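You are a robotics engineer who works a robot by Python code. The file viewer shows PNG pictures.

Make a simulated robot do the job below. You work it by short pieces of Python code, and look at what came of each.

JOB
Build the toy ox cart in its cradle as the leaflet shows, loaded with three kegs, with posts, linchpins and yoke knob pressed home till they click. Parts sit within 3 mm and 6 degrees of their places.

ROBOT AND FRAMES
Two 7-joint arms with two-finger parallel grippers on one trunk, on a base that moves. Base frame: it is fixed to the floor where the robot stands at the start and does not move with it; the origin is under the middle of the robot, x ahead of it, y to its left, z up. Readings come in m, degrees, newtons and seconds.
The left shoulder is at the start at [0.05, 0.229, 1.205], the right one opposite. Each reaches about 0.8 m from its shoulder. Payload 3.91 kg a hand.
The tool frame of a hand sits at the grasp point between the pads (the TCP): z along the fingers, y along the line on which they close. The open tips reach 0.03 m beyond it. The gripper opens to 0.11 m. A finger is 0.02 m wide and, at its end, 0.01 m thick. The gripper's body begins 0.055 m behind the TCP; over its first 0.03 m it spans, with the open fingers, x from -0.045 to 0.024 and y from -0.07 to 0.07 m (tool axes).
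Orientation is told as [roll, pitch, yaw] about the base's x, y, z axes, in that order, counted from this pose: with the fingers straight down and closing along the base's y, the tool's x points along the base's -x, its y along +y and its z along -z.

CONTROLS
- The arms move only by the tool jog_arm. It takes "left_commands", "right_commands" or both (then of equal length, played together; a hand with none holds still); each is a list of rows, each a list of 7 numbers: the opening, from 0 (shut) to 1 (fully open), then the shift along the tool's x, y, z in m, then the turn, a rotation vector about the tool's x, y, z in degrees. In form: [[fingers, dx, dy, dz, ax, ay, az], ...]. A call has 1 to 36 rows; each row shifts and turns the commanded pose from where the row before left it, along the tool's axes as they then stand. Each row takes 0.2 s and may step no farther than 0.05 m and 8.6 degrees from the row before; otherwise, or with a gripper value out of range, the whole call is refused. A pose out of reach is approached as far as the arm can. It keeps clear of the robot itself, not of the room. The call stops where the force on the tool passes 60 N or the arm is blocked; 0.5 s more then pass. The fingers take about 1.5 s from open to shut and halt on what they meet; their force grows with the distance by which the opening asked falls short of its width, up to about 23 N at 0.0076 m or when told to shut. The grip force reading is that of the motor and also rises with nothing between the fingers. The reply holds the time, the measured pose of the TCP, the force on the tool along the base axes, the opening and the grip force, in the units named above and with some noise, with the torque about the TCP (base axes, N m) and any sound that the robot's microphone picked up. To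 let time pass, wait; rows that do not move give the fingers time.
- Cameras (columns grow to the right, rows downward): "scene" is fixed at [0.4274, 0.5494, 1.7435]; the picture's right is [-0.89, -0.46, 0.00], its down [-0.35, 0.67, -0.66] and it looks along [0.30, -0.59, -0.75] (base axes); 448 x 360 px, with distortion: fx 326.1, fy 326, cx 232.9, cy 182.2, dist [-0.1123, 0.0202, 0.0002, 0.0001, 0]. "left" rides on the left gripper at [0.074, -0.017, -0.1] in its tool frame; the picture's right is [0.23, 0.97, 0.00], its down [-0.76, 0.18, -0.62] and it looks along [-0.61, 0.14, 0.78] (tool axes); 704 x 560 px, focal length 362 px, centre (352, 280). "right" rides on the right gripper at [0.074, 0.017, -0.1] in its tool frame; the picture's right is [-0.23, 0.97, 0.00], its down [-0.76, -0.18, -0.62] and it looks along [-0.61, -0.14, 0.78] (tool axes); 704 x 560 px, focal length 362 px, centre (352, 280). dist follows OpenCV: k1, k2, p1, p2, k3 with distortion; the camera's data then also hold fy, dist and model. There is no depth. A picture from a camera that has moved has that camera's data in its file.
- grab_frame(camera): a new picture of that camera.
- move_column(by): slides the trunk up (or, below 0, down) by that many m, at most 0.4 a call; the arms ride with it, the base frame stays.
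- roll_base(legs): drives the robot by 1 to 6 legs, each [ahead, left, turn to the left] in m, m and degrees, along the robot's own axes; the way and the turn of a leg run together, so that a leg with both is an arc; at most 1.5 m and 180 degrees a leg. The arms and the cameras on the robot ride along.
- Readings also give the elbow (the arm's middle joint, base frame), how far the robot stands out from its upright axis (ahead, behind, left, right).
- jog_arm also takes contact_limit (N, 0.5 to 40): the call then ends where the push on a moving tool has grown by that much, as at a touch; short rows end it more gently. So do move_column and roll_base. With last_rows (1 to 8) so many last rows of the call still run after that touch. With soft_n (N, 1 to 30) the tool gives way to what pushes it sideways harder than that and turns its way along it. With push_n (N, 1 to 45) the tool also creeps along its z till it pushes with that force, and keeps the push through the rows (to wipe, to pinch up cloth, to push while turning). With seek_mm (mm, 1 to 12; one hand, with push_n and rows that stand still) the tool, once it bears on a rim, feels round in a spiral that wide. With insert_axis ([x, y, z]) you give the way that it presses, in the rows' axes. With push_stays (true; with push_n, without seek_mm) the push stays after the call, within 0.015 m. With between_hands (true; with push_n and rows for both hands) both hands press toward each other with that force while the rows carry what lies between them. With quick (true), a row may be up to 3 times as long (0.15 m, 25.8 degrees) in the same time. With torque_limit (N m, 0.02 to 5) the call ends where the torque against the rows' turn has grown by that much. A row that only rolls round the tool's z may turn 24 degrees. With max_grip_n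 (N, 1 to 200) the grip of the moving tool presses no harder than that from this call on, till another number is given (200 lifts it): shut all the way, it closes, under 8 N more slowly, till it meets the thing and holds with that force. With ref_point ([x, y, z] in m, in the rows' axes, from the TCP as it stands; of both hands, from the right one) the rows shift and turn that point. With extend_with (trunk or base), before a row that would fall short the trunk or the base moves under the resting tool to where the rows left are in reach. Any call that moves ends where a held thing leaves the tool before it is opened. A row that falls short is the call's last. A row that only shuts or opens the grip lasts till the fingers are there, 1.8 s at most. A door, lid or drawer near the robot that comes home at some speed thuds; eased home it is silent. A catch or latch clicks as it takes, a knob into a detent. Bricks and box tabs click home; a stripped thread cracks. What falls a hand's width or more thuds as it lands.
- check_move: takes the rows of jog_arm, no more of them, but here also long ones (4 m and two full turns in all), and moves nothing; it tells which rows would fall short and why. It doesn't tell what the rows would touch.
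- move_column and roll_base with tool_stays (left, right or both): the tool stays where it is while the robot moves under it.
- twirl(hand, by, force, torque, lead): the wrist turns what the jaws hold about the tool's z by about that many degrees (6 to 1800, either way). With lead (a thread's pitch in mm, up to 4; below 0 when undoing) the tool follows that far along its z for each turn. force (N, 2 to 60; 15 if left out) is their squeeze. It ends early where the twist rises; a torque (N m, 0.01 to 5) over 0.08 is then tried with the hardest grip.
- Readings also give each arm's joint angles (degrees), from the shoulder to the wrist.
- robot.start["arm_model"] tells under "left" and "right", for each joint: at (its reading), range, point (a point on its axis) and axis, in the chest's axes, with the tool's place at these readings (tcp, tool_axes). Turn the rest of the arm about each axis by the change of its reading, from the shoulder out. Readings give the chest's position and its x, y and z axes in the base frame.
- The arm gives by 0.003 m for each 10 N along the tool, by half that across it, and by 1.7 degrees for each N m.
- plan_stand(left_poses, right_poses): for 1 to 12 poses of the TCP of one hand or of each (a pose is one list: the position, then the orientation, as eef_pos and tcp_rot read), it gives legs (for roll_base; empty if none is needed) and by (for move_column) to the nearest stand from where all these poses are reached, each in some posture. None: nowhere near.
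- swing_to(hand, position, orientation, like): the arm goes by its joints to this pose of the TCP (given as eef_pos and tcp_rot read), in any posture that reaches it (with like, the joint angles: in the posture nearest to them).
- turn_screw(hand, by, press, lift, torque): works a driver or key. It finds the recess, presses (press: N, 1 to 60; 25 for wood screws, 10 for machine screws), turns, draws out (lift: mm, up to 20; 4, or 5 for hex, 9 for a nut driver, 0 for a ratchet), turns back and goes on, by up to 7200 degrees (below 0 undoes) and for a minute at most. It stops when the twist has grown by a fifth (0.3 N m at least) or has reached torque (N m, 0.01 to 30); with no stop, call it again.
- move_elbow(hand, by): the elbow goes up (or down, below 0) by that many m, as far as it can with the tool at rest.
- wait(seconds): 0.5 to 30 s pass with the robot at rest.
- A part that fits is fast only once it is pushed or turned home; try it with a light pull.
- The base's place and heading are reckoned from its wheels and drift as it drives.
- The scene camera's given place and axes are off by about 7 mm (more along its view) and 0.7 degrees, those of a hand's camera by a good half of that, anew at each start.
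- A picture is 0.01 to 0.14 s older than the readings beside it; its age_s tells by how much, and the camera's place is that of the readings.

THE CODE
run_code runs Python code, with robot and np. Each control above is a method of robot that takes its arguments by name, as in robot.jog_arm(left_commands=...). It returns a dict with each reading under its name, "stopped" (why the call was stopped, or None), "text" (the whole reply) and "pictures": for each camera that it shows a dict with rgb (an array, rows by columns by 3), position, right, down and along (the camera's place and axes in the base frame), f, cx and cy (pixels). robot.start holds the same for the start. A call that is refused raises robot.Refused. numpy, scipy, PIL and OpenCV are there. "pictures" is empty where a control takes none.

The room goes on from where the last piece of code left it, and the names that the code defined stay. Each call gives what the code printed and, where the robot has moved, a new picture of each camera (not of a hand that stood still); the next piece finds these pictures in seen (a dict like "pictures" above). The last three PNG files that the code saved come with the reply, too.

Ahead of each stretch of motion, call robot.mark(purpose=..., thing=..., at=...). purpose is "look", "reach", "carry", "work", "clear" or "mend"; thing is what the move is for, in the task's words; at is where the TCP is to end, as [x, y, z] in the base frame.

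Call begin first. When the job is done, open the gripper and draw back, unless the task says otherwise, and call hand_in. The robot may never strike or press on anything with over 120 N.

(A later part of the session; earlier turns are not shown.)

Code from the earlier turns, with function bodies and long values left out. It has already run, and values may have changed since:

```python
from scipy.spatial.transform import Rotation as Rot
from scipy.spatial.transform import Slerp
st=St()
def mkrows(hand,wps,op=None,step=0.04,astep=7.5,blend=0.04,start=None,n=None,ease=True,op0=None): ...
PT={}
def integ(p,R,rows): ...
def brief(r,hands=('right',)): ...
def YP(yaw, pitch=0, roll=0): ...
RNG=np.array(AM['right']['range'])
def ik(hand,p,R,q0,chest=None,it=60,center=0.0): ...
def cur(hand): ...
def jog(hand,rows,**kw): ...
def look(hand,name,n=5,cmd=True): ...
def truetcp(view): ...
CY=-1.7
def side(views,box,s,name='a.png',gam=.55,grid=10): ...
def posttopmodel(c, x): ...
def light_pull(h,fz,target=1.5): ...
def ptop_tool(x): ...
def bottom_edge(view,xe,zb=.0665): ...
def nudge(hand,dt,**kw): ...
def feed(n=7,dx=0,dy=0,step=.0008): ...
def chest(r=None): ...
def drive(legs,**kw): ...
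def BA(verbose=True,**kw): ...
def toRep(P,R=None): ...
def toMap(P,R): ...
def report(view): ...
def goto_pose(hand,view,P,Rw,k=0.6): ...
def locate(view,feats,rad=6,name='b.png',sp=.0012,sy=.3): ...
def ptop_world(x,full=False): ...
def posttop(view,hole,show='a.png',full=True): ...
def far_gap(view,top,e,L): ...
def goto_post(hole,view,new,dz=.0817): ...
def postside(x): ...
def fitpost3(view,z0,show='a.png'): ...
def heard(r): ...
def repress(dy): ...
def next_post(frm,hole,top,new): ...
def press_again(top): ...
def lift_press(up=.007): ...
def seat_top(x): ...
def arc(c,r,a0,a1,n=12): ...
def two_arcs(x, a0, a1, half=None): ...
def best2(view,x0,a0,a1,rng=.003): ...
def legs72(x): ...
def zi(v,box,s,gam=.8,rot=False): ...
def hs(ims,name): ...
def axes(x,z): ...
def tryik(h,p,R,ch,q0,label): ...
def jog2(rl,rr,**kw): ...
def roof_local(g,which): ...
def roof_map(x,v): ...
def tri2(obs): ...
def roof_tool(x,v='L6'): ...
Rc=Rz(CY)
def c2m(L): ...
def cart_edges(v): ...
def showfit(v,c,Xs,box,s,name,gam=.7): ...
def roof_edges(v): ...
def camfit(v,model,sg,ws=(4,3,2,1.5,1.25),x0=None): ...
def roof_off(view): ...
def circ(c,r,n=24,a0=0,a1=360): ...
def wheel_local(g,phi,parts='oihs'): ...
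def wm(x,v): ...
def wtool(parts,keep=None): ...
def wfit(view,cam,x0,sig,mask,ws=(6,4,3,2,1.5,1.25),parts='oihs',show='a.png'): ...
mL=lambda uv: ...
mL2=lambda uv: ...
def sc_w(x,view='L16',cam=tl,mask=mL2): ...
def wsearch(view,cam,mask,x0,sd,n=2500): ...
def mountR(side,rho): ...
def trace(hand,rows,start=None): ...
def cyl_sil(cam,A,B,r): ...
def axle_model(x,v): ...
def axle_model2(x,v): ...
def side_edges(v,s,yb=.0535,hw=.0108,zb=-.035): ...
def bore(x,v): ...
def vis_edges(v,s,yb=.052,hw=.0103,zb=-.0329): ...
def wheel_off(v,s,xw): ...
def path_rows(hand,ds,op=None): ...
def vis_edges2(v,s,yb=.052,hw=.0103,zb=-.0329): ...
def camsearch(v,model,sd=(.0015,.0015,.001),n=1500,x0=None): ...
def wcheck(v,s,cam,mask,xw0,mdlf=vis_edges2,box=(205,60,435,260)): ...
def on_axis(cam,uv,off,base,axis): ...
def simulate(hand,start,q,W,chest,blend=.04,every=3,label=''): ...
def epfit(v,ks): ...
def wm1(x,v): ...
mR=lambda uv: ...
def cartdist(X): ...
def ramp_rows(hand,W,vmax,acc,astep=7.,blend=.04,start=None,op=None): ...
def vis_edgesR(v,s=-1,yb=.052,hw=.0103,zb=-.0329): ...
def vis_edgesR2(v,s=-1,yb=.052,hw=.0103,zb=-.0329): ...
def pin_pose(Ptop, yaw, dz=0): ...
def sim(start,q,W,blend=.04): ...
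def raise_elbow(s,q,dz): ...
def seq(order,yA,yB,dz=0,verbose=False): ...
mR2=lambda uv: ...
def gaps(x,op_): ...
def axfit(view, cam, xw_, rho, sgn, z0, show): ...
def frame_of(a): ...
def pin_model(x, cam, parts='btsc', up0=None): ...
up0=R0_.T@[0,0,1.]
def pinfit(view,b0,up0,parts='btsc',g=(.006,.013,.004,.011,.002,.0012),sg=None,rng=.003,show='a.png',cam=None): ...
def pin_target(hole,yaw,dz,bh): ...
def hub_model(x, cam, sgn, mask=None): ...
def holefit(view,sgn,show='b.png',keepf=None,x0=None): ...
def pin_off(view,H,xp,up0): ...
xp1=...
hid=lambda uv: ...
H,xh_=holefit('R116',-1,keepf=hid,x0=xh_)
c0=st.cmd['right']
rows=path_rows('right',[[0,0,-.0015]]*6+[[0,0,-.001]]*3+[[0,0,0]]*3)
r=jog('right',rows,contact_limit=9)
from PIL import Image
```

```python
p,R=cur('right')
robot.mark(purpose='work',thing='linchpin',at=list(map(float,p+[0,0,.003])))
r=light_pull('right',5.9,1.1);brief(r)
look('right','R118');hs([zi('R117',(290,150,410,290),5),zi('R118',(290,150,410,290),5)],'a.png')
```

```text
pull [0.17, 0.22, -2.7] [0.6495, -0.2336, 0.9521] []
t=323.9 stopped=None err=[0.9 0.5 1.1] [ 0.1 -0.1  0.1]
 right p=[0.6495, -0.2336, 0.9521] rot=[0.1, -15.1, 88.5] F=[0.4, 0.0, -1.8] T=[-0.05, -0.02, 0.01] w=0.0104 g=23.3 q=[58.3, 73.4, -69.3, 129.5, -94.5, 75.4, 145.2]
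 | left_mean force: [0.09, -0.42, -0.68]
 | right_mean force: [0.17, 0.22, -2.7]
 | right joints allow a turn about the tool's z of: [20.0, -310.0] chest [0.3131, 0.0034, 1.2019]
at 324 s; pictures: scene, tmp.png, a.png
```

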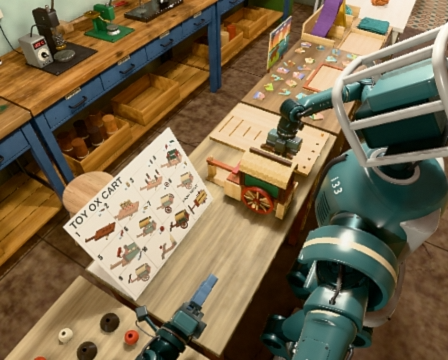

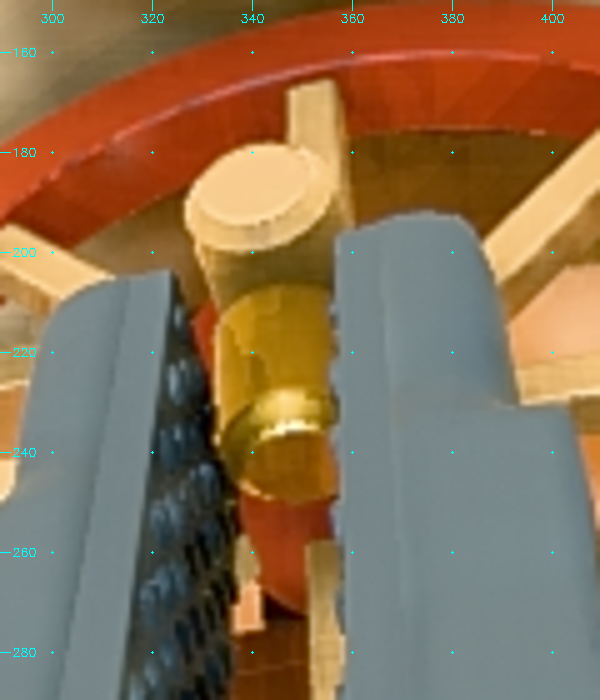

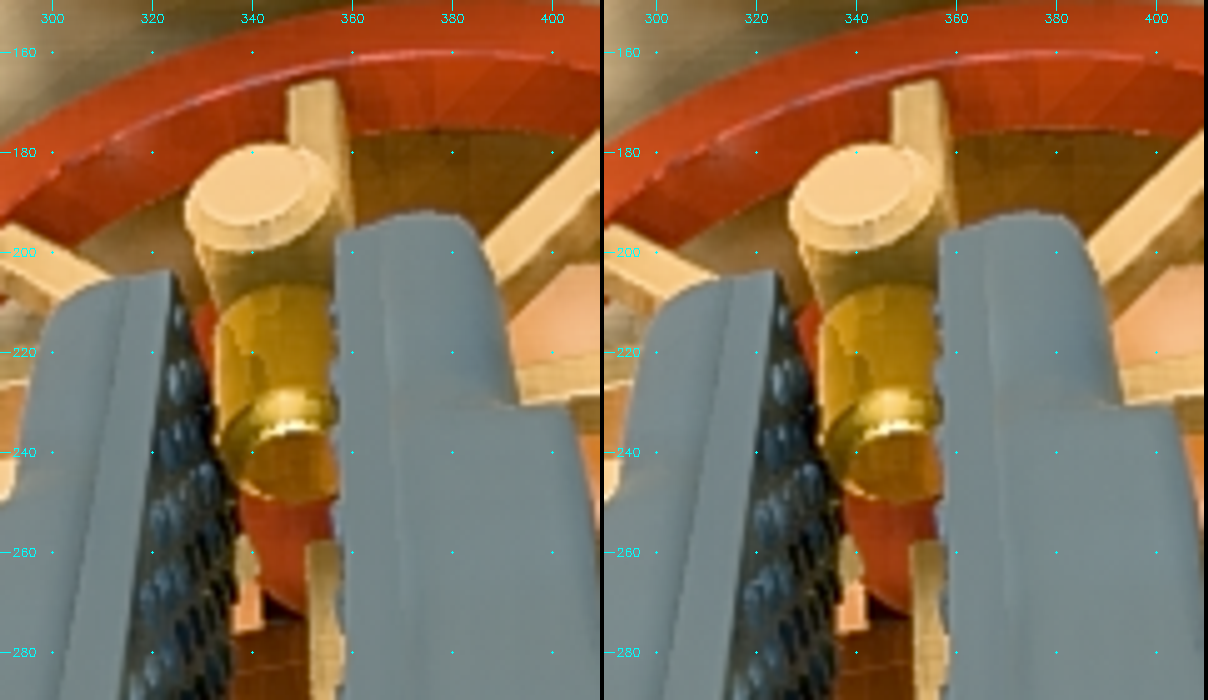

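```python
p,R=cur('right')
robot.mark(purpose='clear',thing='linchpin',at=list(map(float,p+[0,0,-.0007])))
rows=path_rows('right',[[0,0,-.0007]])+[[.19,0,0,0,0,0,0]]
r=jog('right',rows);brief(r)
look('right','R119');hs([zi('R119',(270,130,430,300),5)],'a.png')
s0=cur('right');q0=ik('right',*s0,st.last['right_joint angles'])[0];print(q0, RNG)
for yB in (-140,-150,-160,-170,-180):
    P_,R_=pin_pose(PT['pin1']+[.002,0,0],yB,.015);P_,R_=toRep(P_,R_);half=Slerp([0,1],Rot.from_matrix([s0[1],R_]))
    W=[(s0[0]+[0,-.008,.03],s0[1]),(s0[0]+[-.01,-.06,.06],s0[1]),([P_[0],-.5,1.0],half(.85).as_matrix()),(P_+[0,0,.03],R_),(P_,R_)]
    s,q,em,cl,mg,n,el=sim(s0,q0,W);print(yB,q.round(0),'e %.3f cl %.3f mg %.0f n %d'%(em,cl,mg,n),el.round(2),'rot',np.degrees(Rot.from_matrix(s0[1].T@R_).as_rotvec()).round(0))
    Pa,Ra=pin_target('axL',-90+CY,.020,np.array([-.00035,0,.0346]));half=Slerp([0,1],Rot.from_matrix([s[1],Ra]))
    for hz in (1.125,1.14):
        W=[(s[0]+[0,0,.08],s[1]),([.62,-.27,hz],half(.7).as_matrix()),([Pa[0],Pa[1]+.025,hz],Ra),(Pa+[0,.01,.05],Ra),(Pa,Ra)]
        s2,q2,em,cl,mg,n,el=sim(s,q,W);print('    ',hz,q2.round(0),'e %.3f cl %.3f mg %.0f n %d'%(em,cl,mg,n),el.round(2))
```

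```text
t=324.6 stopped=None err=[1.  0.6 2.1] [ 0.1 -0.1  0.1]
 right p=[0.6495, -0.2335, 0.9523] rot=[0.0, -15.1, 88.5] F=[0.4, 0.2, -0.2] T=[0.0, 0.02, 0.0] w=0.0206 g=0.1 q=[58.3, 73.3, -69.3, 129.5, -94.5, 75.4, 145.2]
 | right joints allow a turn about the tool's z of: [20.0, -310.0] chest [0.313, 0.0035, 1.202]
[ 58.2193  72.9732 -69.4574 129.4168 -94.8066  75.4785 145.4229] [[ -66.  170.]
 [ -23.  147.]
 [-147.  147.]
 [   2.  144.]
 [-164.  164.]
 [-115.  115.]
 [-172.  172.]]
-140 [  53.   99.  -77.  108. -100.   79.  -28.] e 0.000 cl 0.136 mg 14 n 21 [ 0.34 -0.53  1.22] rot [ -34.   -0. -127.]
     1.125 [  91.   16. -100.  112.  -90.   95.    8.] e 0.009 cl 0.105 mg 0 n 21 [ 0.67 -0.29  1.2 ]
     1.14 [  95.   15. -104.  112.  -88.   92.    8.] e 0.013 cl 0.111 mg 0 n 21 [ 0.67 -0.29  1.22]
-150 [ 53.  98. -77. 105. -97.  80. -20.] e 0.000 cl 0.136 mg 14 n 20 [ 0.35 -0.54  1.22] rot [ -31.   -0. -118.]
     1.125 [  91.   16. -100.  112.  -91.   95.    8.] e 0.009 cl 0.105 mg 0 n 21 [ 0.67 -0.29  1.2 ]
     1.14 [  95.   15. -104.  112.  -88.   92.    8.] e 0.014 cl 0.111 mg 0 n 21 [ 0.67 -0.29  1.22]
-160 [ 53.  97. -77. 103. -94.  81. -13.] e 0.000 cl 0.135 mg 14 n 19 [ 0.35 -0.54  1.22] rot [ -29.   -0. -108.]
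     1.125 [  91.   16. -100.  112.  -91.   96.    8.] e 0.009 cl 0.105 mg 0 n 21 [ 0.67 -0.29  1.2 ]
     1.14 [  95.   15. -104.  112.  -88.   92.    8.] e 0.015 cl 0.111 mg 0 n 21 [ 0.67 -0.29  1.22]
-170 [ 54.  97. -76. 100. -92.  82.  -5.] e 0.000 cl 0.135 mg 14 n 18 [ 0.35 -0.54  1.22] rot [-26.  -0. -98.]
     1.125 [  91.   16. -100.  112.  -91.   96.    8.] e 0.010 cl 0.105 mg 0 n 21 [ 0.67 -0.29  1.2 ]
     1.14 [  95.   15. -103.  112.  -88.   92.    8.] e 0.015 cl 0.110 mg 0 n 21 [ 0.67 -0.29  1.22]
-180 [ 54.  97. -77.  98. -89.  82.   2.] e 0.000 cl 0.136 mg 14 n 16 [ 0.35 -0.54  1.22] rot [-24.  -0. -89.]
     1.125 [  91.   16. -100.  112.  -91.   96.    8.] e 0.011 cl 0.105 mg 0 n 21 [ 0.67 -0.29  1.2 ]
     1.14 [  95.   15. -103.  112.  -88.   92.    8.] e 0.015 cl 0.110 mg 0 n 22 [ 0.67 -0.29  1.22]
at 325 s; pictures: scene, right, tmp.png, a.png
```

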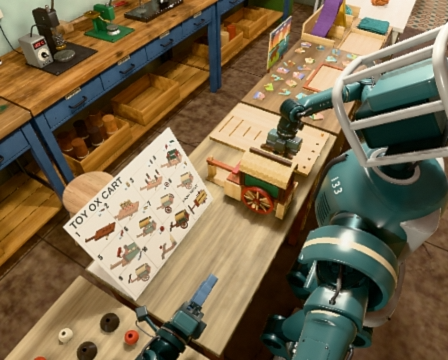

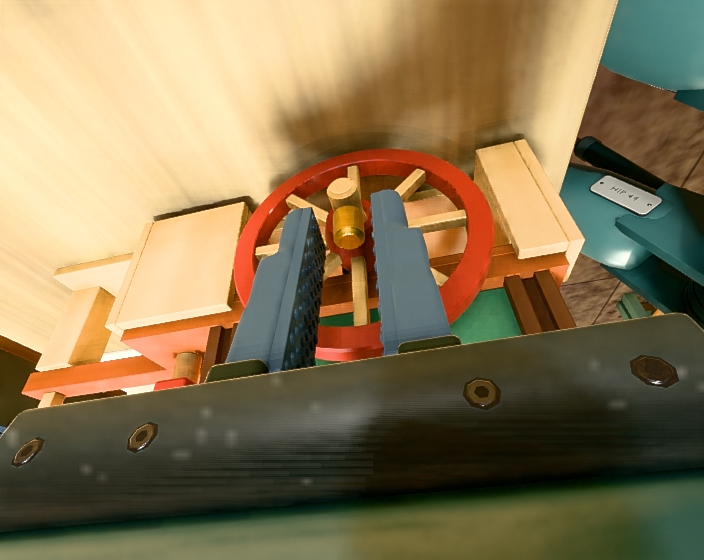

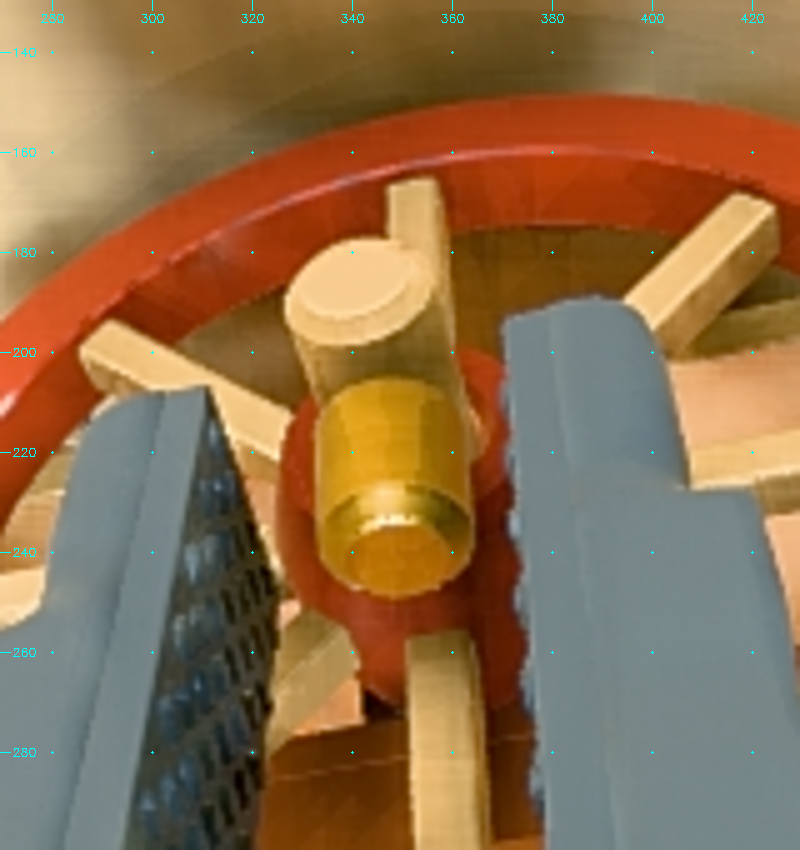

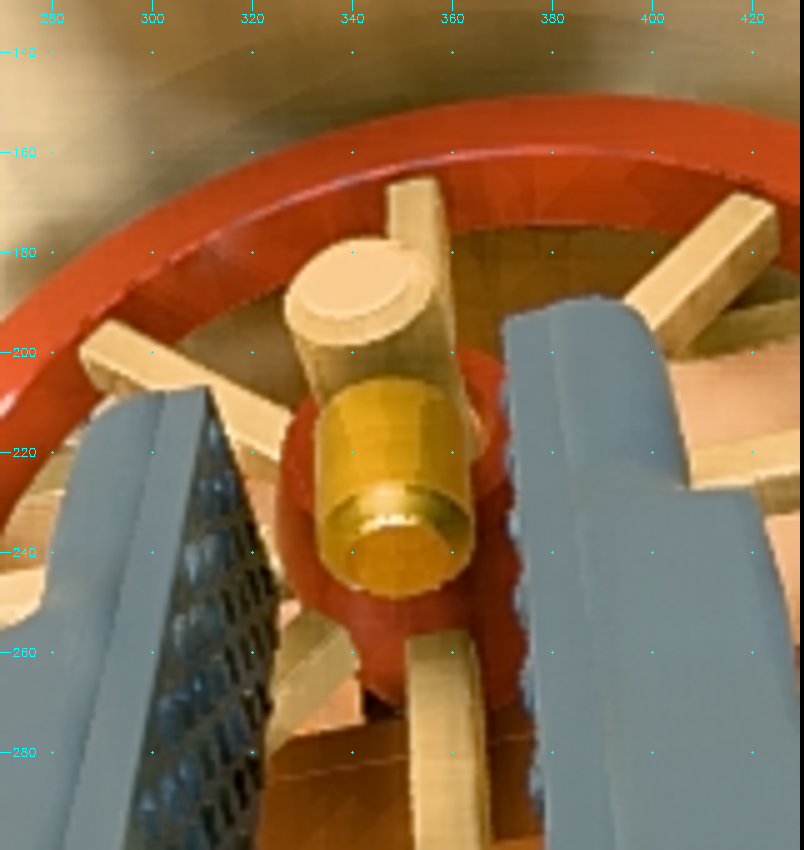

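```python
yB=-165
P_,R_=toRep(*pin_pose(PT['pin1']+[.002,0,0],yB,.015));half=Slerp([0,1],Rot.from_matrix([s0[1],R_]))
W=[(s0[0]+[0,-.008,.03],s0[1]),(s0[0]+[-.01,-.06,.06],s0[1]),([P_[0],-.5,1.0],half(.85).as_matrix()),(P_+[0,0,.03],R_),(P_,R_)]
s,q=simulate('right',s0,q0,W,None,every=2,label='to pin')
Pa,Ra=pin_target('axL',-90+CY,.020,np.array([-.00035,0,.0346]));half=Slerp([0,1],Rot.from_matrix([s[1],Ra]))
hz=1.125
W=[(s[0]+[0,0,.08],s[1]),([.62,-.27,hz],half(.7).as_matrix()),([Pa[0],Pa[1]+.025,hz],Ra),(Pa+[0,.01,.05],Ra),(Pa,Ra)]
s2,q2=simulate('right',s,q,W,None,every=1,label='to axle')
print(Pa)
```

```text
to pin [ 0.648 -0.24   0.974] [ 61.  75. -67. 130. -91.  78. 145.] e 0.000 elbow [ 0.45 -0.52  1.16] roof dist 0.136
to pin [ 0.635 -0.303  1.009] [ 63.  87. -64. 128. -80.  81. 126.] e 0.000 elbow [ 0.4  -0.53  1.19] roof dist 0.205
to pin [ 0.625 -0.341  1.009] [ 62.  91. -64. 124. -76.  85. 103.] e 0.000 elbow [ 0.38 -0.54  1.2 ] roof dist 0.234
to pin [ 0.615 -0.374  1.007] [ 62.  93. -65. 120. -75.  88.  83.] e 0.000 elbow [ 0.37 -0.54  1.21] roof dist 0.244
to pin [ 0.606 -0.408  1.005] [ 61.  95. -65. 117. -76.  92.  63.] e 0.000 elbow [ 0.36 -0.54  1.21] roof dist 0.244
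to pin [ 0.596 -0.442  1.003] [ 61.  97. -66. 114. -79.  95.  44.] e 0.000 elbow [ 0.35 -0.54  1.22] roof dist 0.244
to pin [ 0.587 -0.476  1.   ] [ 60.  99. -67. 111. -82.  96.  25.] e 0.000 elbow [ 0.34 -0.53  1.22] roof dist 0.244
to pin [ 0.581 -0.512  0.983] [ 58. 100. -69. 108. -87.  93.   5.] e 0.000 elbow [ 0.34 -0.53  1.23] roof dist 0.244
to pin [ 0.58  -0.543  0.928] [ 54.  98. -75. 102. -92.  84.  -9.] e 0.000 elbow [ 0.35 -0.54  1.22] roof dist 0.244
to pin [ 0.58  -0.543  0.915] [ 53.  97. -76. 102. -93.  82.  -9.] e 0.000 elbow [ 0.35 -0.54  1.22] roof dist 0.244
to axle [ 0.58  -0.543  0.938] [ 55.  98. -74. 103. -92.  85. -10.] e 0.000 elbow [ 0.34 -0.53  1.22] roof dist 0.244
to axle [ 0.581 -0.54   0.976] [ 58. 100. -70. 105. -90.  92. -10.] e 0.000 elbow [ 0.34 -0.53  1.23] roof dist 0.244
to axle [ 0.584 -0.517  1.006] [ 60. 100. -66. 110. -90.  97. -10.] e 0.000 elbow [ 0.33 -0.53  1.23] roof dist 0.244
to axle [ 0.589 -0.482  1.024] [ 61.  99. -63. 116. -89. 102.  -9.] e 0.000 elbow [ 0.34 -0.53  1.22] roof dist 0.244
to axle [ 0.594 -0.448  1.04 ] [ 63.  95. -60. 121. -88. 106.  -7.] e 0.000 elbow [ 0.36 -0.54  1.22] roof dist 0.244
to axle [ 0.599 -0.413  1.057] [ 65.  90. -57. 125. -87. 111.  -5.] e 0.000 elbow [ 0.38 -0.54  1.21] roof dist 0.243
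to axle [ 0.604 -0.378  1.073] [ 73.  84. -60. 128. -84. 115.  -2.] e 0.007 elbow [ 0.41 -0.53  1.2 ] roof dist 0.239
to axle [ 0.609 -0.344  1.09 ] [ 93.  78. -78. 130. -80. 115.  -0.] e 0.009 elbow [ 0.44 -0.53  1.21] roof dist 0.236
to axle [ 0.614 -0.309  1.106] [104.  71. -86. 130. -75. 115.   1.] e 0.001 elbow [ 0.48 -0.51  1.23] roof dist 0.234
to axle [ 0.619 -0.273  1.12 ] [105.  64. -85. 130. -71. 115.   3.] e 0.000 elbow [ 0.51 -0.49  1.25] roof dist 0.228
to axle [ 0.624 -0.235  1.125] [106.  55. -84. 129. -70. 114.   6.] e 0.000 elbow [ 0.55 -0.47  1.26] roof dist 0.221
to axle [ 0.629 -0.197  1.125] [106.  47. -84. 127. -69. 112.   9.] e 0.000 elbow [ 0.58 -0.44  1.26] roof dist 0.215
to axle [ 0.634 -0.158  1.125] [106.  39. -85. 124. -69. 111.  10.] e 0.000 elbow [ 0.61 -0.41  1.27] roof dist 0.208
to axle [ 0.639 -0.12   1.125] [106.  31. -85. 120. -69. 110.  11.] e 0.000 elbow [ 0.63 -0.37  1.28] roof dist 0.200
to axle [ 0.644 -0.081  1.125] [105.  24. -85. 115. -70. 109.  10.] e 0.000 elbow [ 0.64 -0.33  1.28] roof dist 0.195
to axle [ 0.649 -0.043  1.123] [105.  16. -85. 109. -71. 108.   8.] e 0.000 elbow [ 0.66 -0.29  1.28] roof dist 0.190
to axle [ 0.652 -0.023  1.094] [102.  13. -88. 108. -75. 106.   7.] e 0.000 elbow [ 0.66 -0.27  1.27] roof dist 0.182
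to axle [ 0.652 -0.028  1.055] [ 99.  14. -91. 110. -80. 103.   8.] e 0.000 elbow [ 0.67 -0.28  1.25] roof dist 0.171
to axle [ 0.652 -0.035  1.017] [ 95.  15. -95. 111. -85.  99.   8.] e 0.000 elbow [ 0.67 -0.28  1.23] roof dist 0.146
to axle [ 0.652 -0.041  0.985] [ 92.  15. -99. 112. -89.  97.   8.] e 0.000 elbow [ 0.67 -0.29  1.21] roof dist 0.117
to axle [ 0.652 -0.043  0.971] [  91.   16. -100.  112.  -91.   96.    8.] e 0.000 elbow [ 0.67 -0.29  1.2 ] roof dist 0.105
[ 0.6523 -0.0434  0.9713]
at 325 s; pictures: none, as the robot has not moved
```

```python
def carryL(s,Pa,Ra,pm=5,ym=-120,hz=1.125,y1=-.25):
    return [(s[0]+[0,0,.05],s[1]),([.63,y1,hz],YP(ym,pm)),([Pa[0],Pa[1]+.02,hz],YP(-90+CY,-12)),(Pa+[0,.012,.05],Ra),(Pa,Ra)]
for pm in (0,5,10):
  for ym in (-105,-120):
    W=carryL(s,Pa,Ra,pm,ym)
    s2,q2,em,cl,mg,n,el=sim(s,q,W);rows=mkrows('right',W,start=s);tr=trace('right',rows,s)
    tipd=min(cartdist(np.array([p_+R_x@[0,0,.047]])) for p_,R_x in tr[:-3])
    print(pm,ym,q2.round(0),'e %.3f cl %.3f mg %.0f n %d'%(em,cl,mg,n),el.round(2),'tip dist %.3f'%tipd)
```

```text
0 -105 [ 81.  17. -91. 112. -97. 105.   7.] e 0.000 cl 0.092 mg 0 n 20 [ 0.66 -0.29  1.16] tip dist 0.012
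0 -120 [ 81.  17. -91. 112. -97. 105.   7.] e 0.000 cl 0.091 mg 0 n 20 [ 0.66 -0.29  1.16] tip dist 0.012
5 -105 [ 81.  17. -90. 112. -97. 105.   7.] e 0.000 cl 0.091 mg 0 n 20 [ 0.66 -0.29  1.16] tip dist 0.012
5 -120 [ 81.  17. -90. 112. -97. 106.   7.] e 0.000 cl 0.091 mg 0 n 20 [ 0.66 -0.29  1.15] tip dist 0.012
10 -105 [ 81.  17. -90. 112. -97. 106.   7.] e 0.000 cl 0.090 mg 0 n 20 [ 0.66 -0.29  1.15] tip dist 0.012
10 -120 [ 81.  17. -90. 112. -97. 106.   7.] e 0.000 cl 0.089 mg 0 n 20 [ 0.66 -0.29  1.15] tip dist 0.012
at 325 s; pictures: none, as the robot has not moved
```

```python
def gpts(op=.2):
    w=op*.055;P=[]
    for sy in (-1,1):
        for z in np.linspace(-.055,.0302,8):
            for x in (-.0096,.0096):
                for y in (w,w+(.01 if z>.005 else .016)): P.append([x,sy*y,z])
    for z in (-.055,-.07,-.085,-.12):
        for x in np.linspace(-.045,.024,4):
            for y in np.linspace(-.07,.07,7): P.append([x,y,z])
    for x in (.05,.1):
        for y in (-.01,.045):
            for z in (-.085,-.13): P.append([x,y,z])
    return np.array(P)
G=gpts()
s0=cur('right');yB=-165
P_,R_=toRep(*pin_pose(PT['pin1']+[.002,0,0],yB,.015));half=Slerp([0,1],Rot.from_matrix([s0[1],R_]))
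W=[(s0[0]+[0,-.010,.03],s0[1]),(s0[0]+[-.01,-.07,.055],s0[1]),([P_[0],-.5,.99],half(.85).as_matrix()),(P_+[0,0,.03],R_),(P_,R_)]
rows=path_rows('right',[[0,-.002,.007]]);s1=integ(*s0,rows);rows+=mkrows('right',W,start=s1,op=.19)
tr=trace('right',rows);print(len(rows),[round(cartdist(p_+G@R_x.T),3) for p_,R_x in tr])
ck=robot.check_move(right_commands=rows)['text'];print(ck)
```

```text
19 [np.float64(0.009), np.float64(0.026), np.float64(0.059), np.float64(0.082), np.float64(0.096), np.float64(0.106), np.float64(0.116), np.float64(0.126), np.float64(0.138), np.float64(0.151), np.float64(0.165), np.float64(0.18), np.float64(0.196), np.float64(0.214), np.float64(0.223), np.float64(0.231), np.float64(0.238), np.float64(0.241), np.float64(0.238)]
every row is in reach
at 325 s; pictures: scene
```

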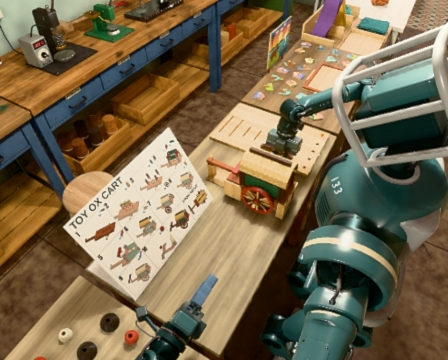

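```python
robot.mark(purpose='reach',thing='linchpin',at=list(map(float,P_)))
r=jog('right',rows);brief(r)
v='R120';look('right',v);p0,R0_=truetcp(v);up0=R0_.T@[0,0,1];b0=(np.r_[PT['pin1'][:2]+[.002,0],.8664]-p0)@R0_
xp=pinfit(v,b0,up0);bd=np.array([-.00035,0,.0346]);print('b0',b0*1e3,'dd',(xp[:3]-bd)*1e3,'world',p0+R0_@xp[:3])
```

```text
t=328.9 stopped=None err=[-0.6 -0.4 -1.1] [0.5 0.1 0.1]
 right p=[0.5811, -0.5431, 0.9129] rot=[-0.4, -15.2, -164.7] F=[-0.7, -0.1, -0.3] T=[-0.05, -0.01, 0.01] w=0.0206 g=0.1 q=[50.4, 97.3, -73.7, 101.3, -92.0, 81.4, -9.8]
 | right joints allow a turn about the tool's z of: [180.0, -160.0] chest [0.313, 0.0038, 1.1998]
R120 pin [ 2.58 -0.99 48.35 -0.15  0.1   5.98 13.5   4.01 11.    2.    1.2 ] tilt [-0.01  0.01]
b0 [ 2.8661  0.1617 48.1815] dd [ 2.9317 -0.9875 13.7533] world [ 0.5688 -0.5462  0.8663]
at 329 s; pictures: scene, right, a.png
```

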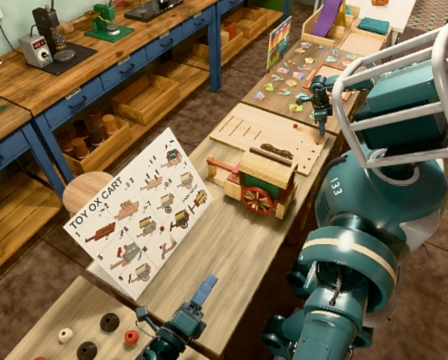

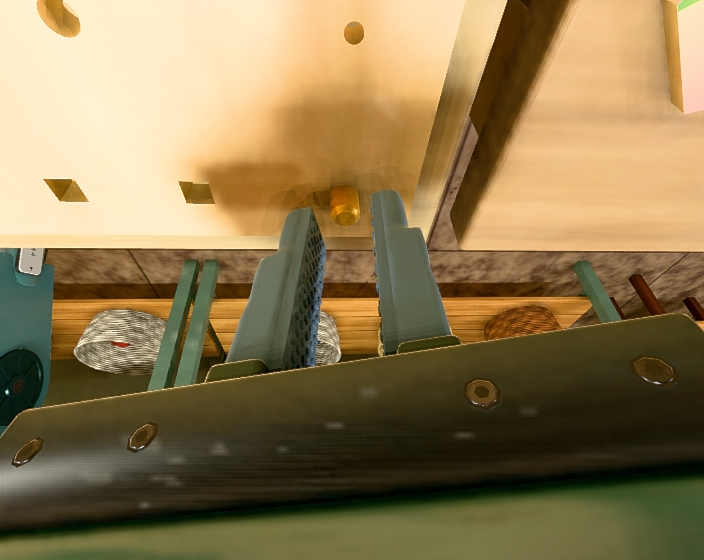

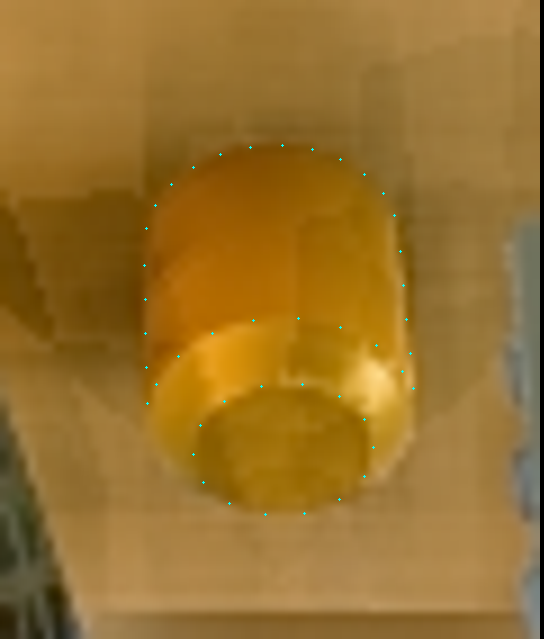

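```python
dd=xp[:3]-bd;p,R=cur('right')
robot.mark(purpose='reach',thing='linchpin',at=list(map(float,p+R@dd)))
rows=[[.17,*map(float,dd*w),0,0,0] for w in (.45,.35,.2)]
r=jog('right',rows);brief(r)
v='R121';look('right',v);p0,R0_=truetcp(v);up0=R0_.T@[0,0,1]
xp=pinfit(v,bd,up0);print('dd',(xp[:3]-bd)*1e3,'world',p0+R0_@xp[:3])
```

```text
t=329.9 stopped=None err=[-0.2 -0.8 -0.7] [-0.  -0.1  0.1]
 right p=[0.5794, -0.5432, 0.8986] rot=[0.0, -14.9, -164.8] F=[-0.9, 0.0, 0.2] T=[0.0, 0.01, 0.03] w=0.0187 g=0.1 q=[49.3, 96.5, -74.8, 100.9, -93.1, 79.0, -8.9]
 | right joints allow a turn about the tool's z of: [180.0, -160.0] chest [0.3131, 0.0038, 1.1998]
R121 pin [-1.32 -0.32 34.87  0.09  0.17  6.07 13.57  4.01 11.    2.    1.2 ] tilt [0.01 0.01]
dd [-0.9739 -0.3164  0.2693] world [ 0.5678 -0.5469  0.8663]
at 330 s; pictures: scene, right, a.png
```

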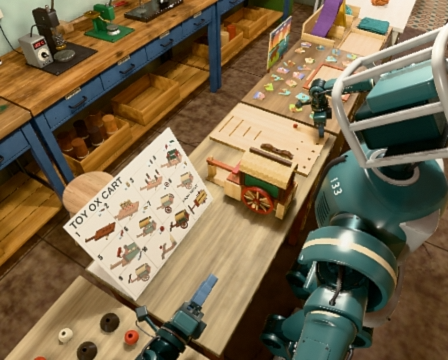

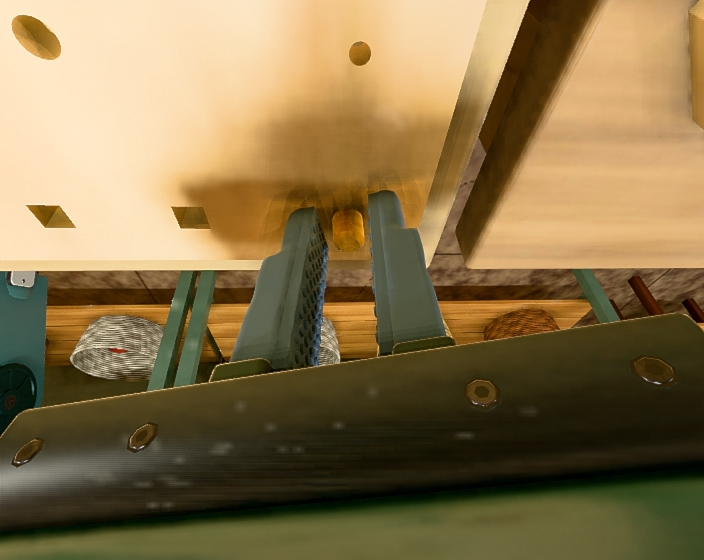

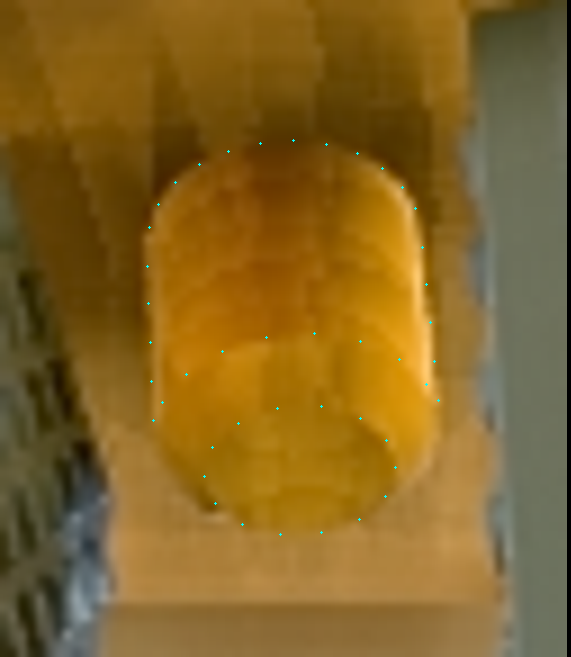

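```python
dd=xp[:3]-bd
r=jog('right',[[.17,float(dd[0]*.8),float(dd[1]*.8),0,0,0,0],[0,0,0,0,0,0,0]]);brief(r)
v='R122';look('right',v);p0,R0_=truetcp(v);up0=R0_.T@[0,0,1]
hs([zi('R122',(290,170,410,280),5)],'b.png')
xp=pinfit(v,bd,up0,rng=.0012);bh=xp[:3].copy()
```

```text
t=330.6 stopped=None err=[-1.   0.4 -0.5] [-0.  -0.2  0.1]
 right p=[0.5788, -0.5432, 0.8999] rot=[0.0, -14.9, -164.9] F=[-0.2, -0.1, -1.0] T=[0.05, -0.03, 0.03] w=0.0106 g=23.4 q=[49.3, 96.8, -74.8, 101.3, -93.0, 79.0, -8.9]
 | right joints allow a turn about the tool's z of: [180.0, -160.0] chest [0.3131, 0.0037, 1.1998]
R122 pin [ 0.87  0.08 34.28  0.31  0.17  5.99 13.46  3.78 11.    2.    1.2 ] tilt [0.02 0.01]
at 331 s; pictures: scene, right, tmp.png, b.png, a.png
```

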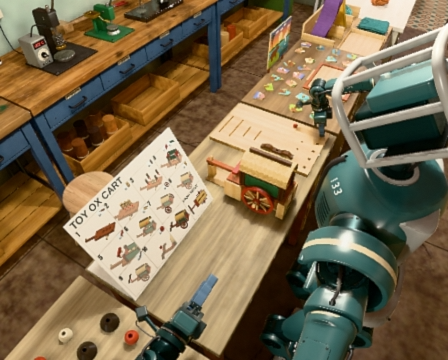

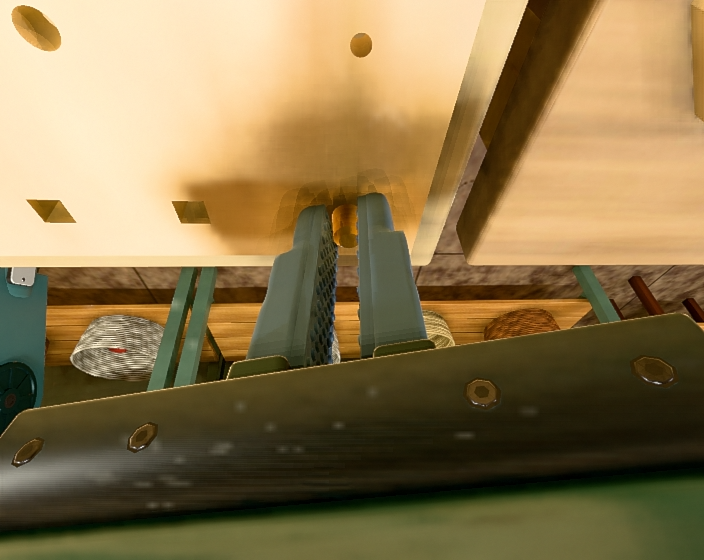

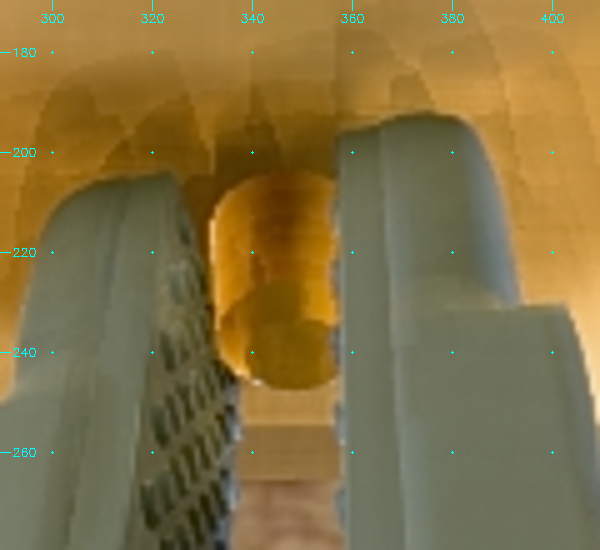

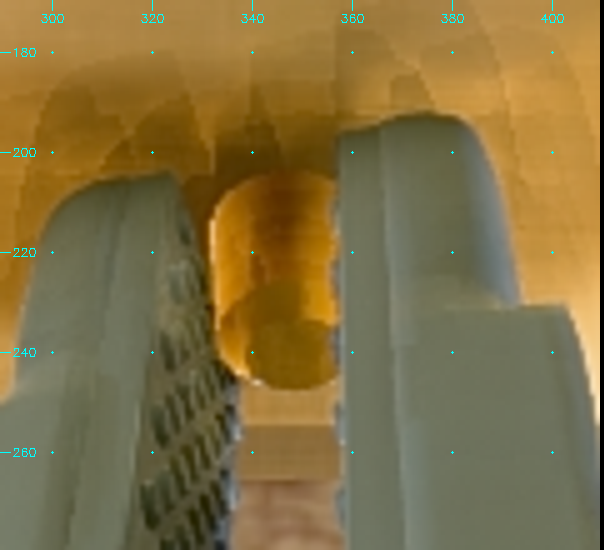

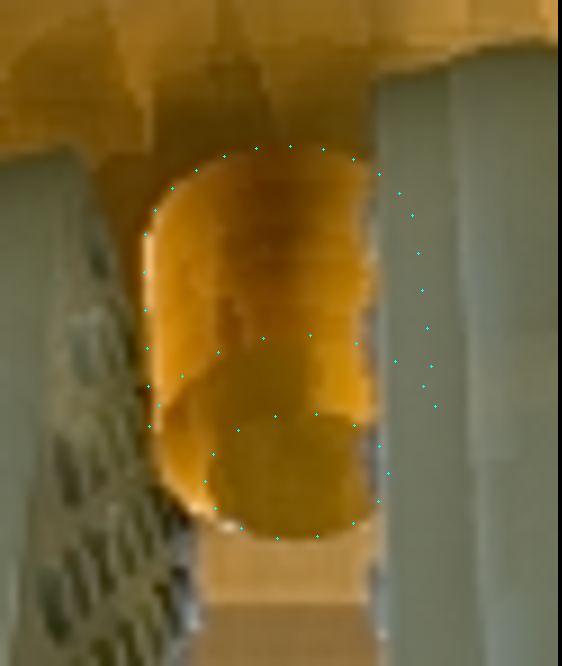

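```python
bh=np.array([.0003,.0001,.0348]);s0=cur('right');q0=ik('right',*s0,st.last['right_joint angles'])[0]
Pa,Ra=pin_target('axL',-90+CY,.021,bh);Pa=Pa+[0,.002,0]
pre=path_rows('right',[[0,0,z] for z in (.002,.004,.005,.007)]);s1=integ(*s0,pre)
G0=gpts(.1);G1=np.vstack([G0,[[.0035,0,.047]]])
for pm,y1,hz in ((-5,-.25,1.125),(-5,-.24,1.122),(-8,-.24,1.122),(0,-.24,1.122)):
    W=[(s1[0]+[0,0,.035],s1[1]),([.63,y1,hz],YP(-115,pm)),([Pa[0],Pa[1]+.018,hz+.003],YP(-90+CY,-13)),(Pa+[0,.012,.05],Ra),(Pa,Ra)]
    rows=pre+ramp_rows('right',W,.032,.35,start=s1);tr=trace('right',rows);q=q0;em=0;mg=999;cl=1
    for p_,R_x in tr:
        q,e,pts=ik('right',p_,R_x,q);em=max(em,e);mg=min(mg,(q-RNG[:,0]).min(),(RNG[:,1]-q).min())
    print(pm,y1,hz,len(rows),q.round(0),'e %.4f mg %.1f'%(em,mg),pts[3].round(2),[int(1e3*cartdist(p_+G1@R_x.T)) for p_,R_x in tr[12:]])
    print(robot.check_move(right_commands=rows)['text'])
```

```text
-5 -0.25 1.125 29 [ 83.  16. -91. 112. -96. 104.   8.] e 0.0004 mg 0.0 [ 0.66 -0.29  1.16] [98, 95, 90, 65, 42, 19, 12, 13, 13, 15, 38, 46, 44, 30, 12, 4, 1]
every row is in reach
-5 -0.24 1.122 29 [ 83.  16. -91. 112. -96. 104.   8.] e 0.0003 mg 0.0 [ 0.66 -0.29  1.16] [94, 89, 88, 62, 39, 18, 9, 9, 10, 12, 36, 45, 44, 30, 12, 4, 1]
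every row is in reach
-8 -0.24 1.122 29 [ 83.  16. -92. 112. -95. 104.   8.] e 0.0009 mg 0.0 [ 0.66 -0.29  1.16] [90, 84, 86, 64, 40, 19, 9, 10, 10, 11, 36, 45, 44, 30, 12, 4, 1]
every row is in reach
0 -0.24 1.122 29 [ 82.  16. -91. 112. -96. 105.   8.] e 0.0001 mg 0.0 [ 0.66 -0.29  1.16] [101, 93, 87, 60, 37, 15, 9, 9, 10, 12, 36, 45, 44, 30, 12, 4, 1]
every row is in reach
at 331 s; pictures: scene
```

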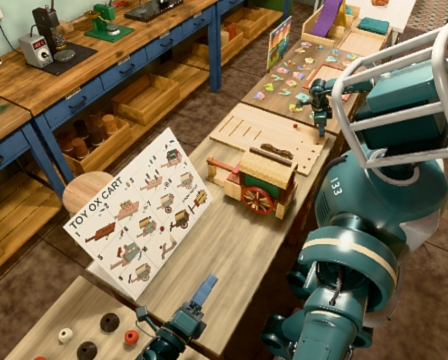

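```python
pm,y1,hz=-3,-.255,1.135
W=[(s1[0]+[0,0,.035],s1[1]),([.63,y1,hz],YP(-115,pm)),([Pa[0],Pa[1]+.018,hz],YP(-90+CY,-13)),(Pa+[0,.013,.05],Ra),(Pa,Ra)]
rows=pre+ramp_rows('right',W,.032,.25,start=s1);tr=trace('right',rows);q=q0;em=0
for p_,R_x in tr:
    q,e,pts=ik('right',p_,R_x,q);em=max(em,e)
print(len(rows),q.round(0),em,[int(1e3*cartdist(p_+G1@R_x.T)) for p_,R_x in tr[12:]])
ck=robot.check_move(right_commands=rows)['text'];print(ck)
if 'every row is in reach' in ck and em<.004 and len(rows)<=36:
    robot.mark(purpose='carry',thing='linchpin',at=list(map(float,Pa)))
    r=jog('right',rows);brief(r)
    v='R123';look('right',v);hs([zi(v,(270,110,430,280),5)],'a.png')
```

```text
31 [ 84.  16. -92. 112. -95. 104.   8.] 0.00042584738082539556 [116, 106, 104, 89, 67, 48, 25, 21, 21, 21, 22, 39, 48, 45, 40, 20, 7, 3, 1]
every row is in reach
t=337.2 stopped=None err=[-0.   0.   2.1] [ 0.5 -0.2 -0.1]
 right p=[0.6524, -0.0431, 0.9744] rot=[0.1, -14.6, -91.8] F=[-0.5, 0.2, -0.4] T=[-0.01, -0.02, 0.01] w=0.0106 g=23.0 q=[99.1, 14.5, -106.6, 112.5, -85.1, 87.9, 7.9]
 | right joints allow a turn about the tool's z of: [190.0, -180.0] chest [0.3129, 0.0039, 1.2007]
at 337 s; pictures: scene, right, tmp.png, a.png
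```

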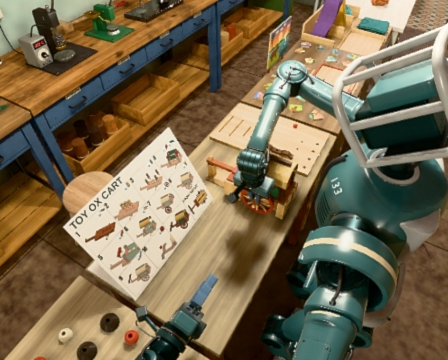

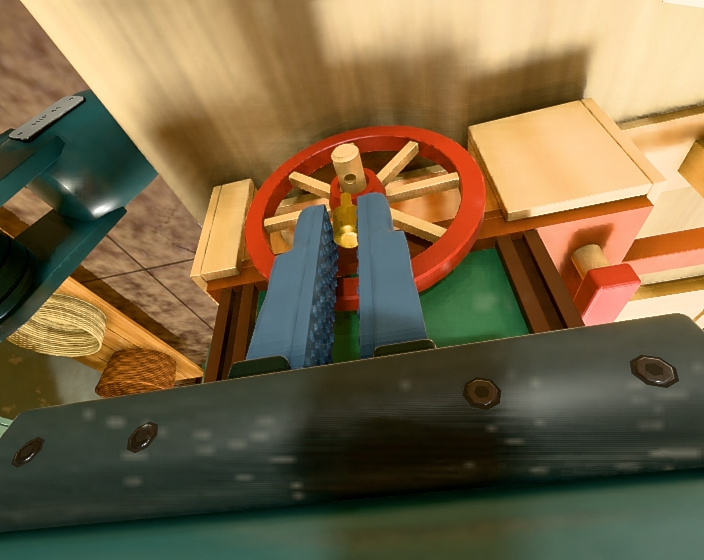

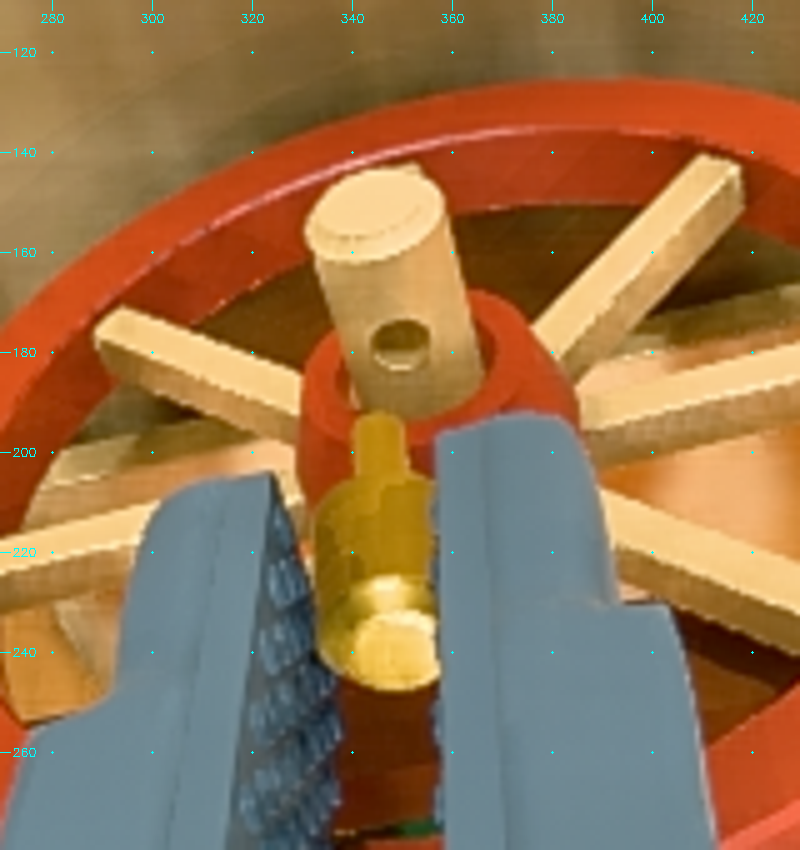

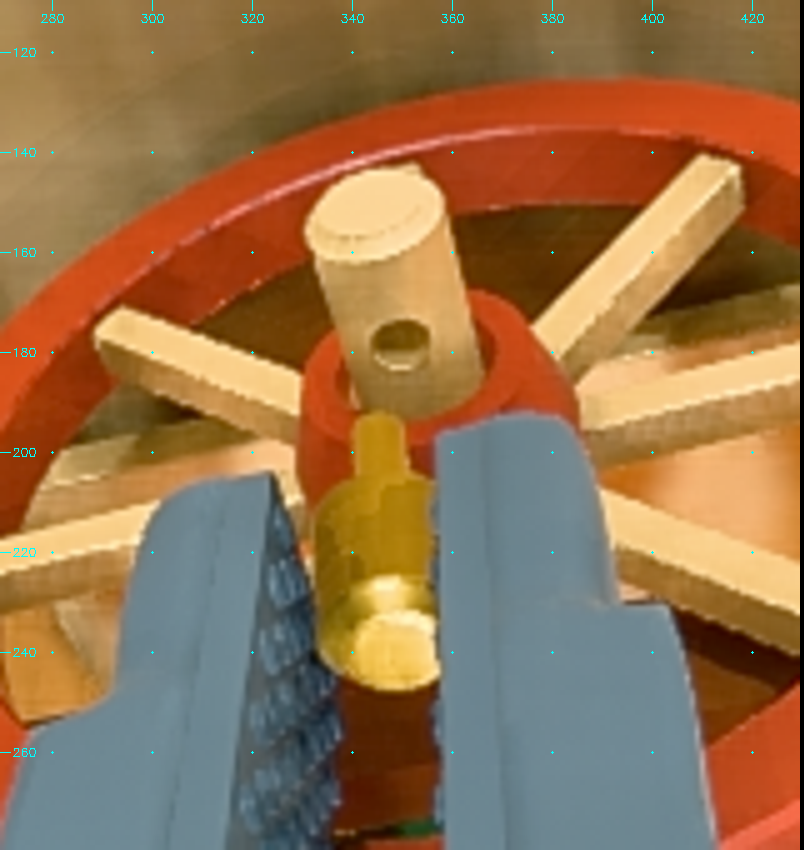

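```python
v='R123';p0,R0_=truetcp(v);up0=R0_.T@[0,0,1]
gP=(.006,.0137,.0039,.0125,.002,.0014);sgP=[.0003,.0002,.0003,.01,.01,.0001,.0003,.0003,.002,.0003,.0005]
xp1=pinfit(v,bh,up0,'Btke',g=gP,sg=sgP,rng=0)
H,xh_=holefit(v,1);d=pin_off(v,H,xp1,up0)
```

```text
R123 pin [ 0.48  0.   34.85  0.8   0.21  6.02 13.76  3.68 12.36  2.23  1.72] tilt [0.05 0.01]
R123 axle [ 2.35  2.48 -0.11 69.79  3.22 -3.35  2.45] sd [0.07 0.24 0.31]
hole - tip, cart axes mm [ 2.59  0.57 -9.43] pin axis [ 0.001 -0.     1.   ]
at 337 s; pictures: a.png, b.png
```

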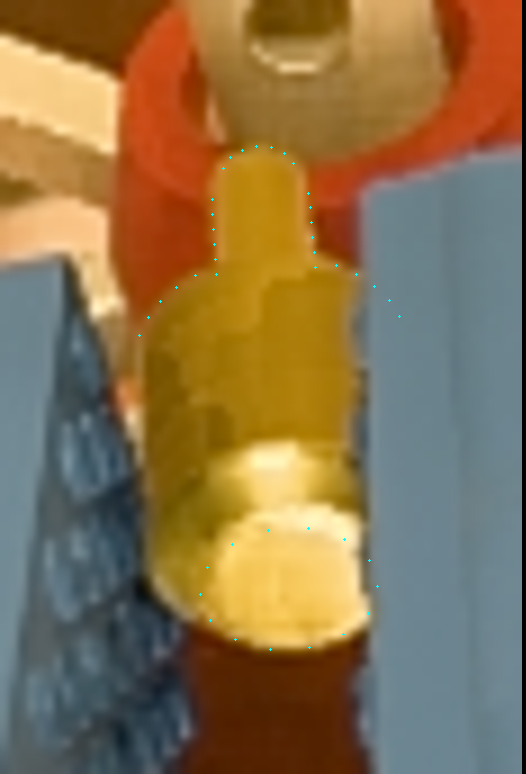

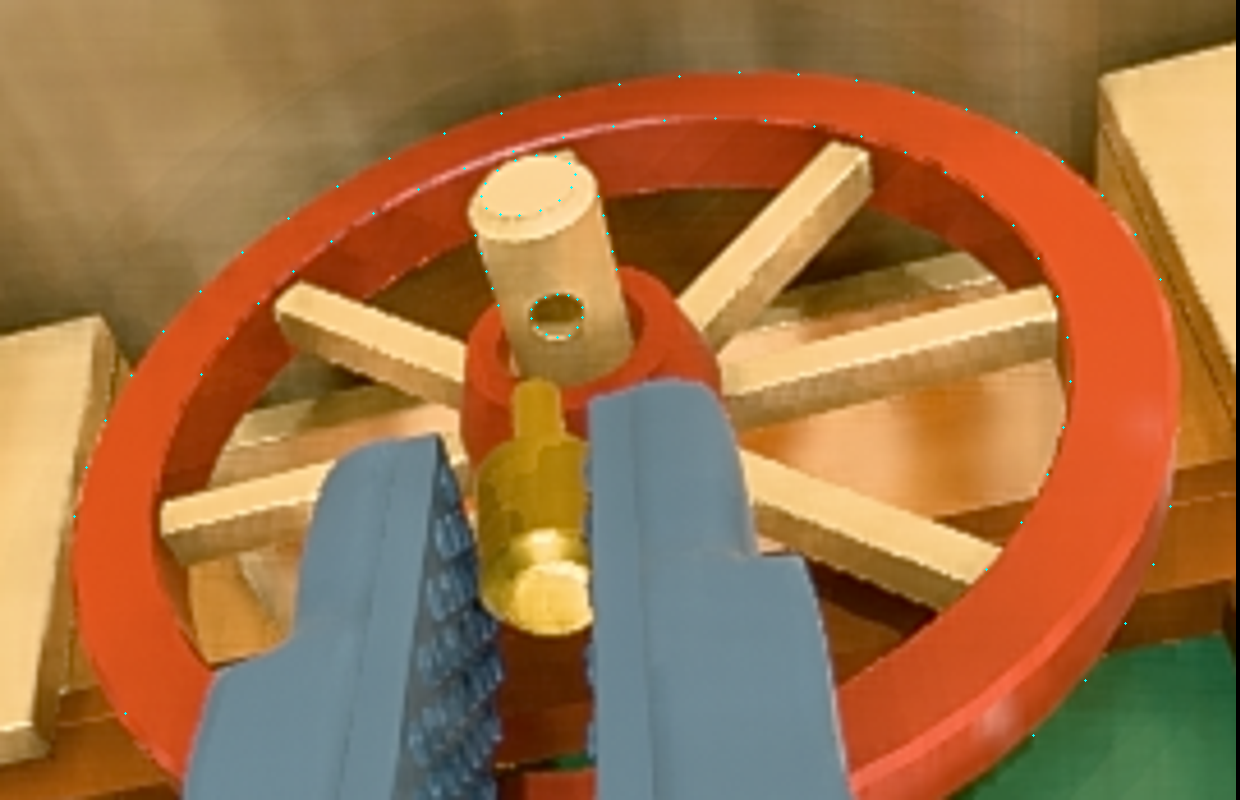

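```python
dv=Rc@np.array([d[0],d[1],d[2]+.0024]);robot.mark(purpose='carry',thing='linchpin',at=list(map(float,cur('right')[0]+dv)))
r=jog('right',path_rows('right',[dv*w for w in (.45,.35,.2)]));brief(r)
v='R124';look('right',v);H,xh_=holefit(v,1,keepf=hid,x0=xh_);d=pin_off(v,H,xp1,up0)
hs([zi(v,(300,140,400,260),8)],'a.png')
```

```text
t=338.3 stopped=None err=[ 0.5 -0.9  2.2] [ 0.5 -0.1 -0. ]
 right p=[0.6543, -0.0416, 0.9674] rot=[0.1, -14.6, -91.8] F=[0.0, -0.5, 0.3] T=[0.01, 0.01, 0.05] w=0.0106 g=22.9 q=[98.4, 14.2, -107.2, 111.6, -85.9, 87.5, 7.5]
 | right joints allow a turn about the tool's z of: [160.0, -180.0] chest [0.3129, 0.004, 1.2007]
R124 axle [ 1.79  2.04 -0.5  69.68  6.58 -1.8   2.43] sd [0.07 0.23 0.27]
hole - tip, cart axes mm [-0.5  -0.47 -2.84] pin axis [ 0.001 -0.     1.   ]
at 338 s; pictures: scene, right, b.png, tmp.png, a.png
```

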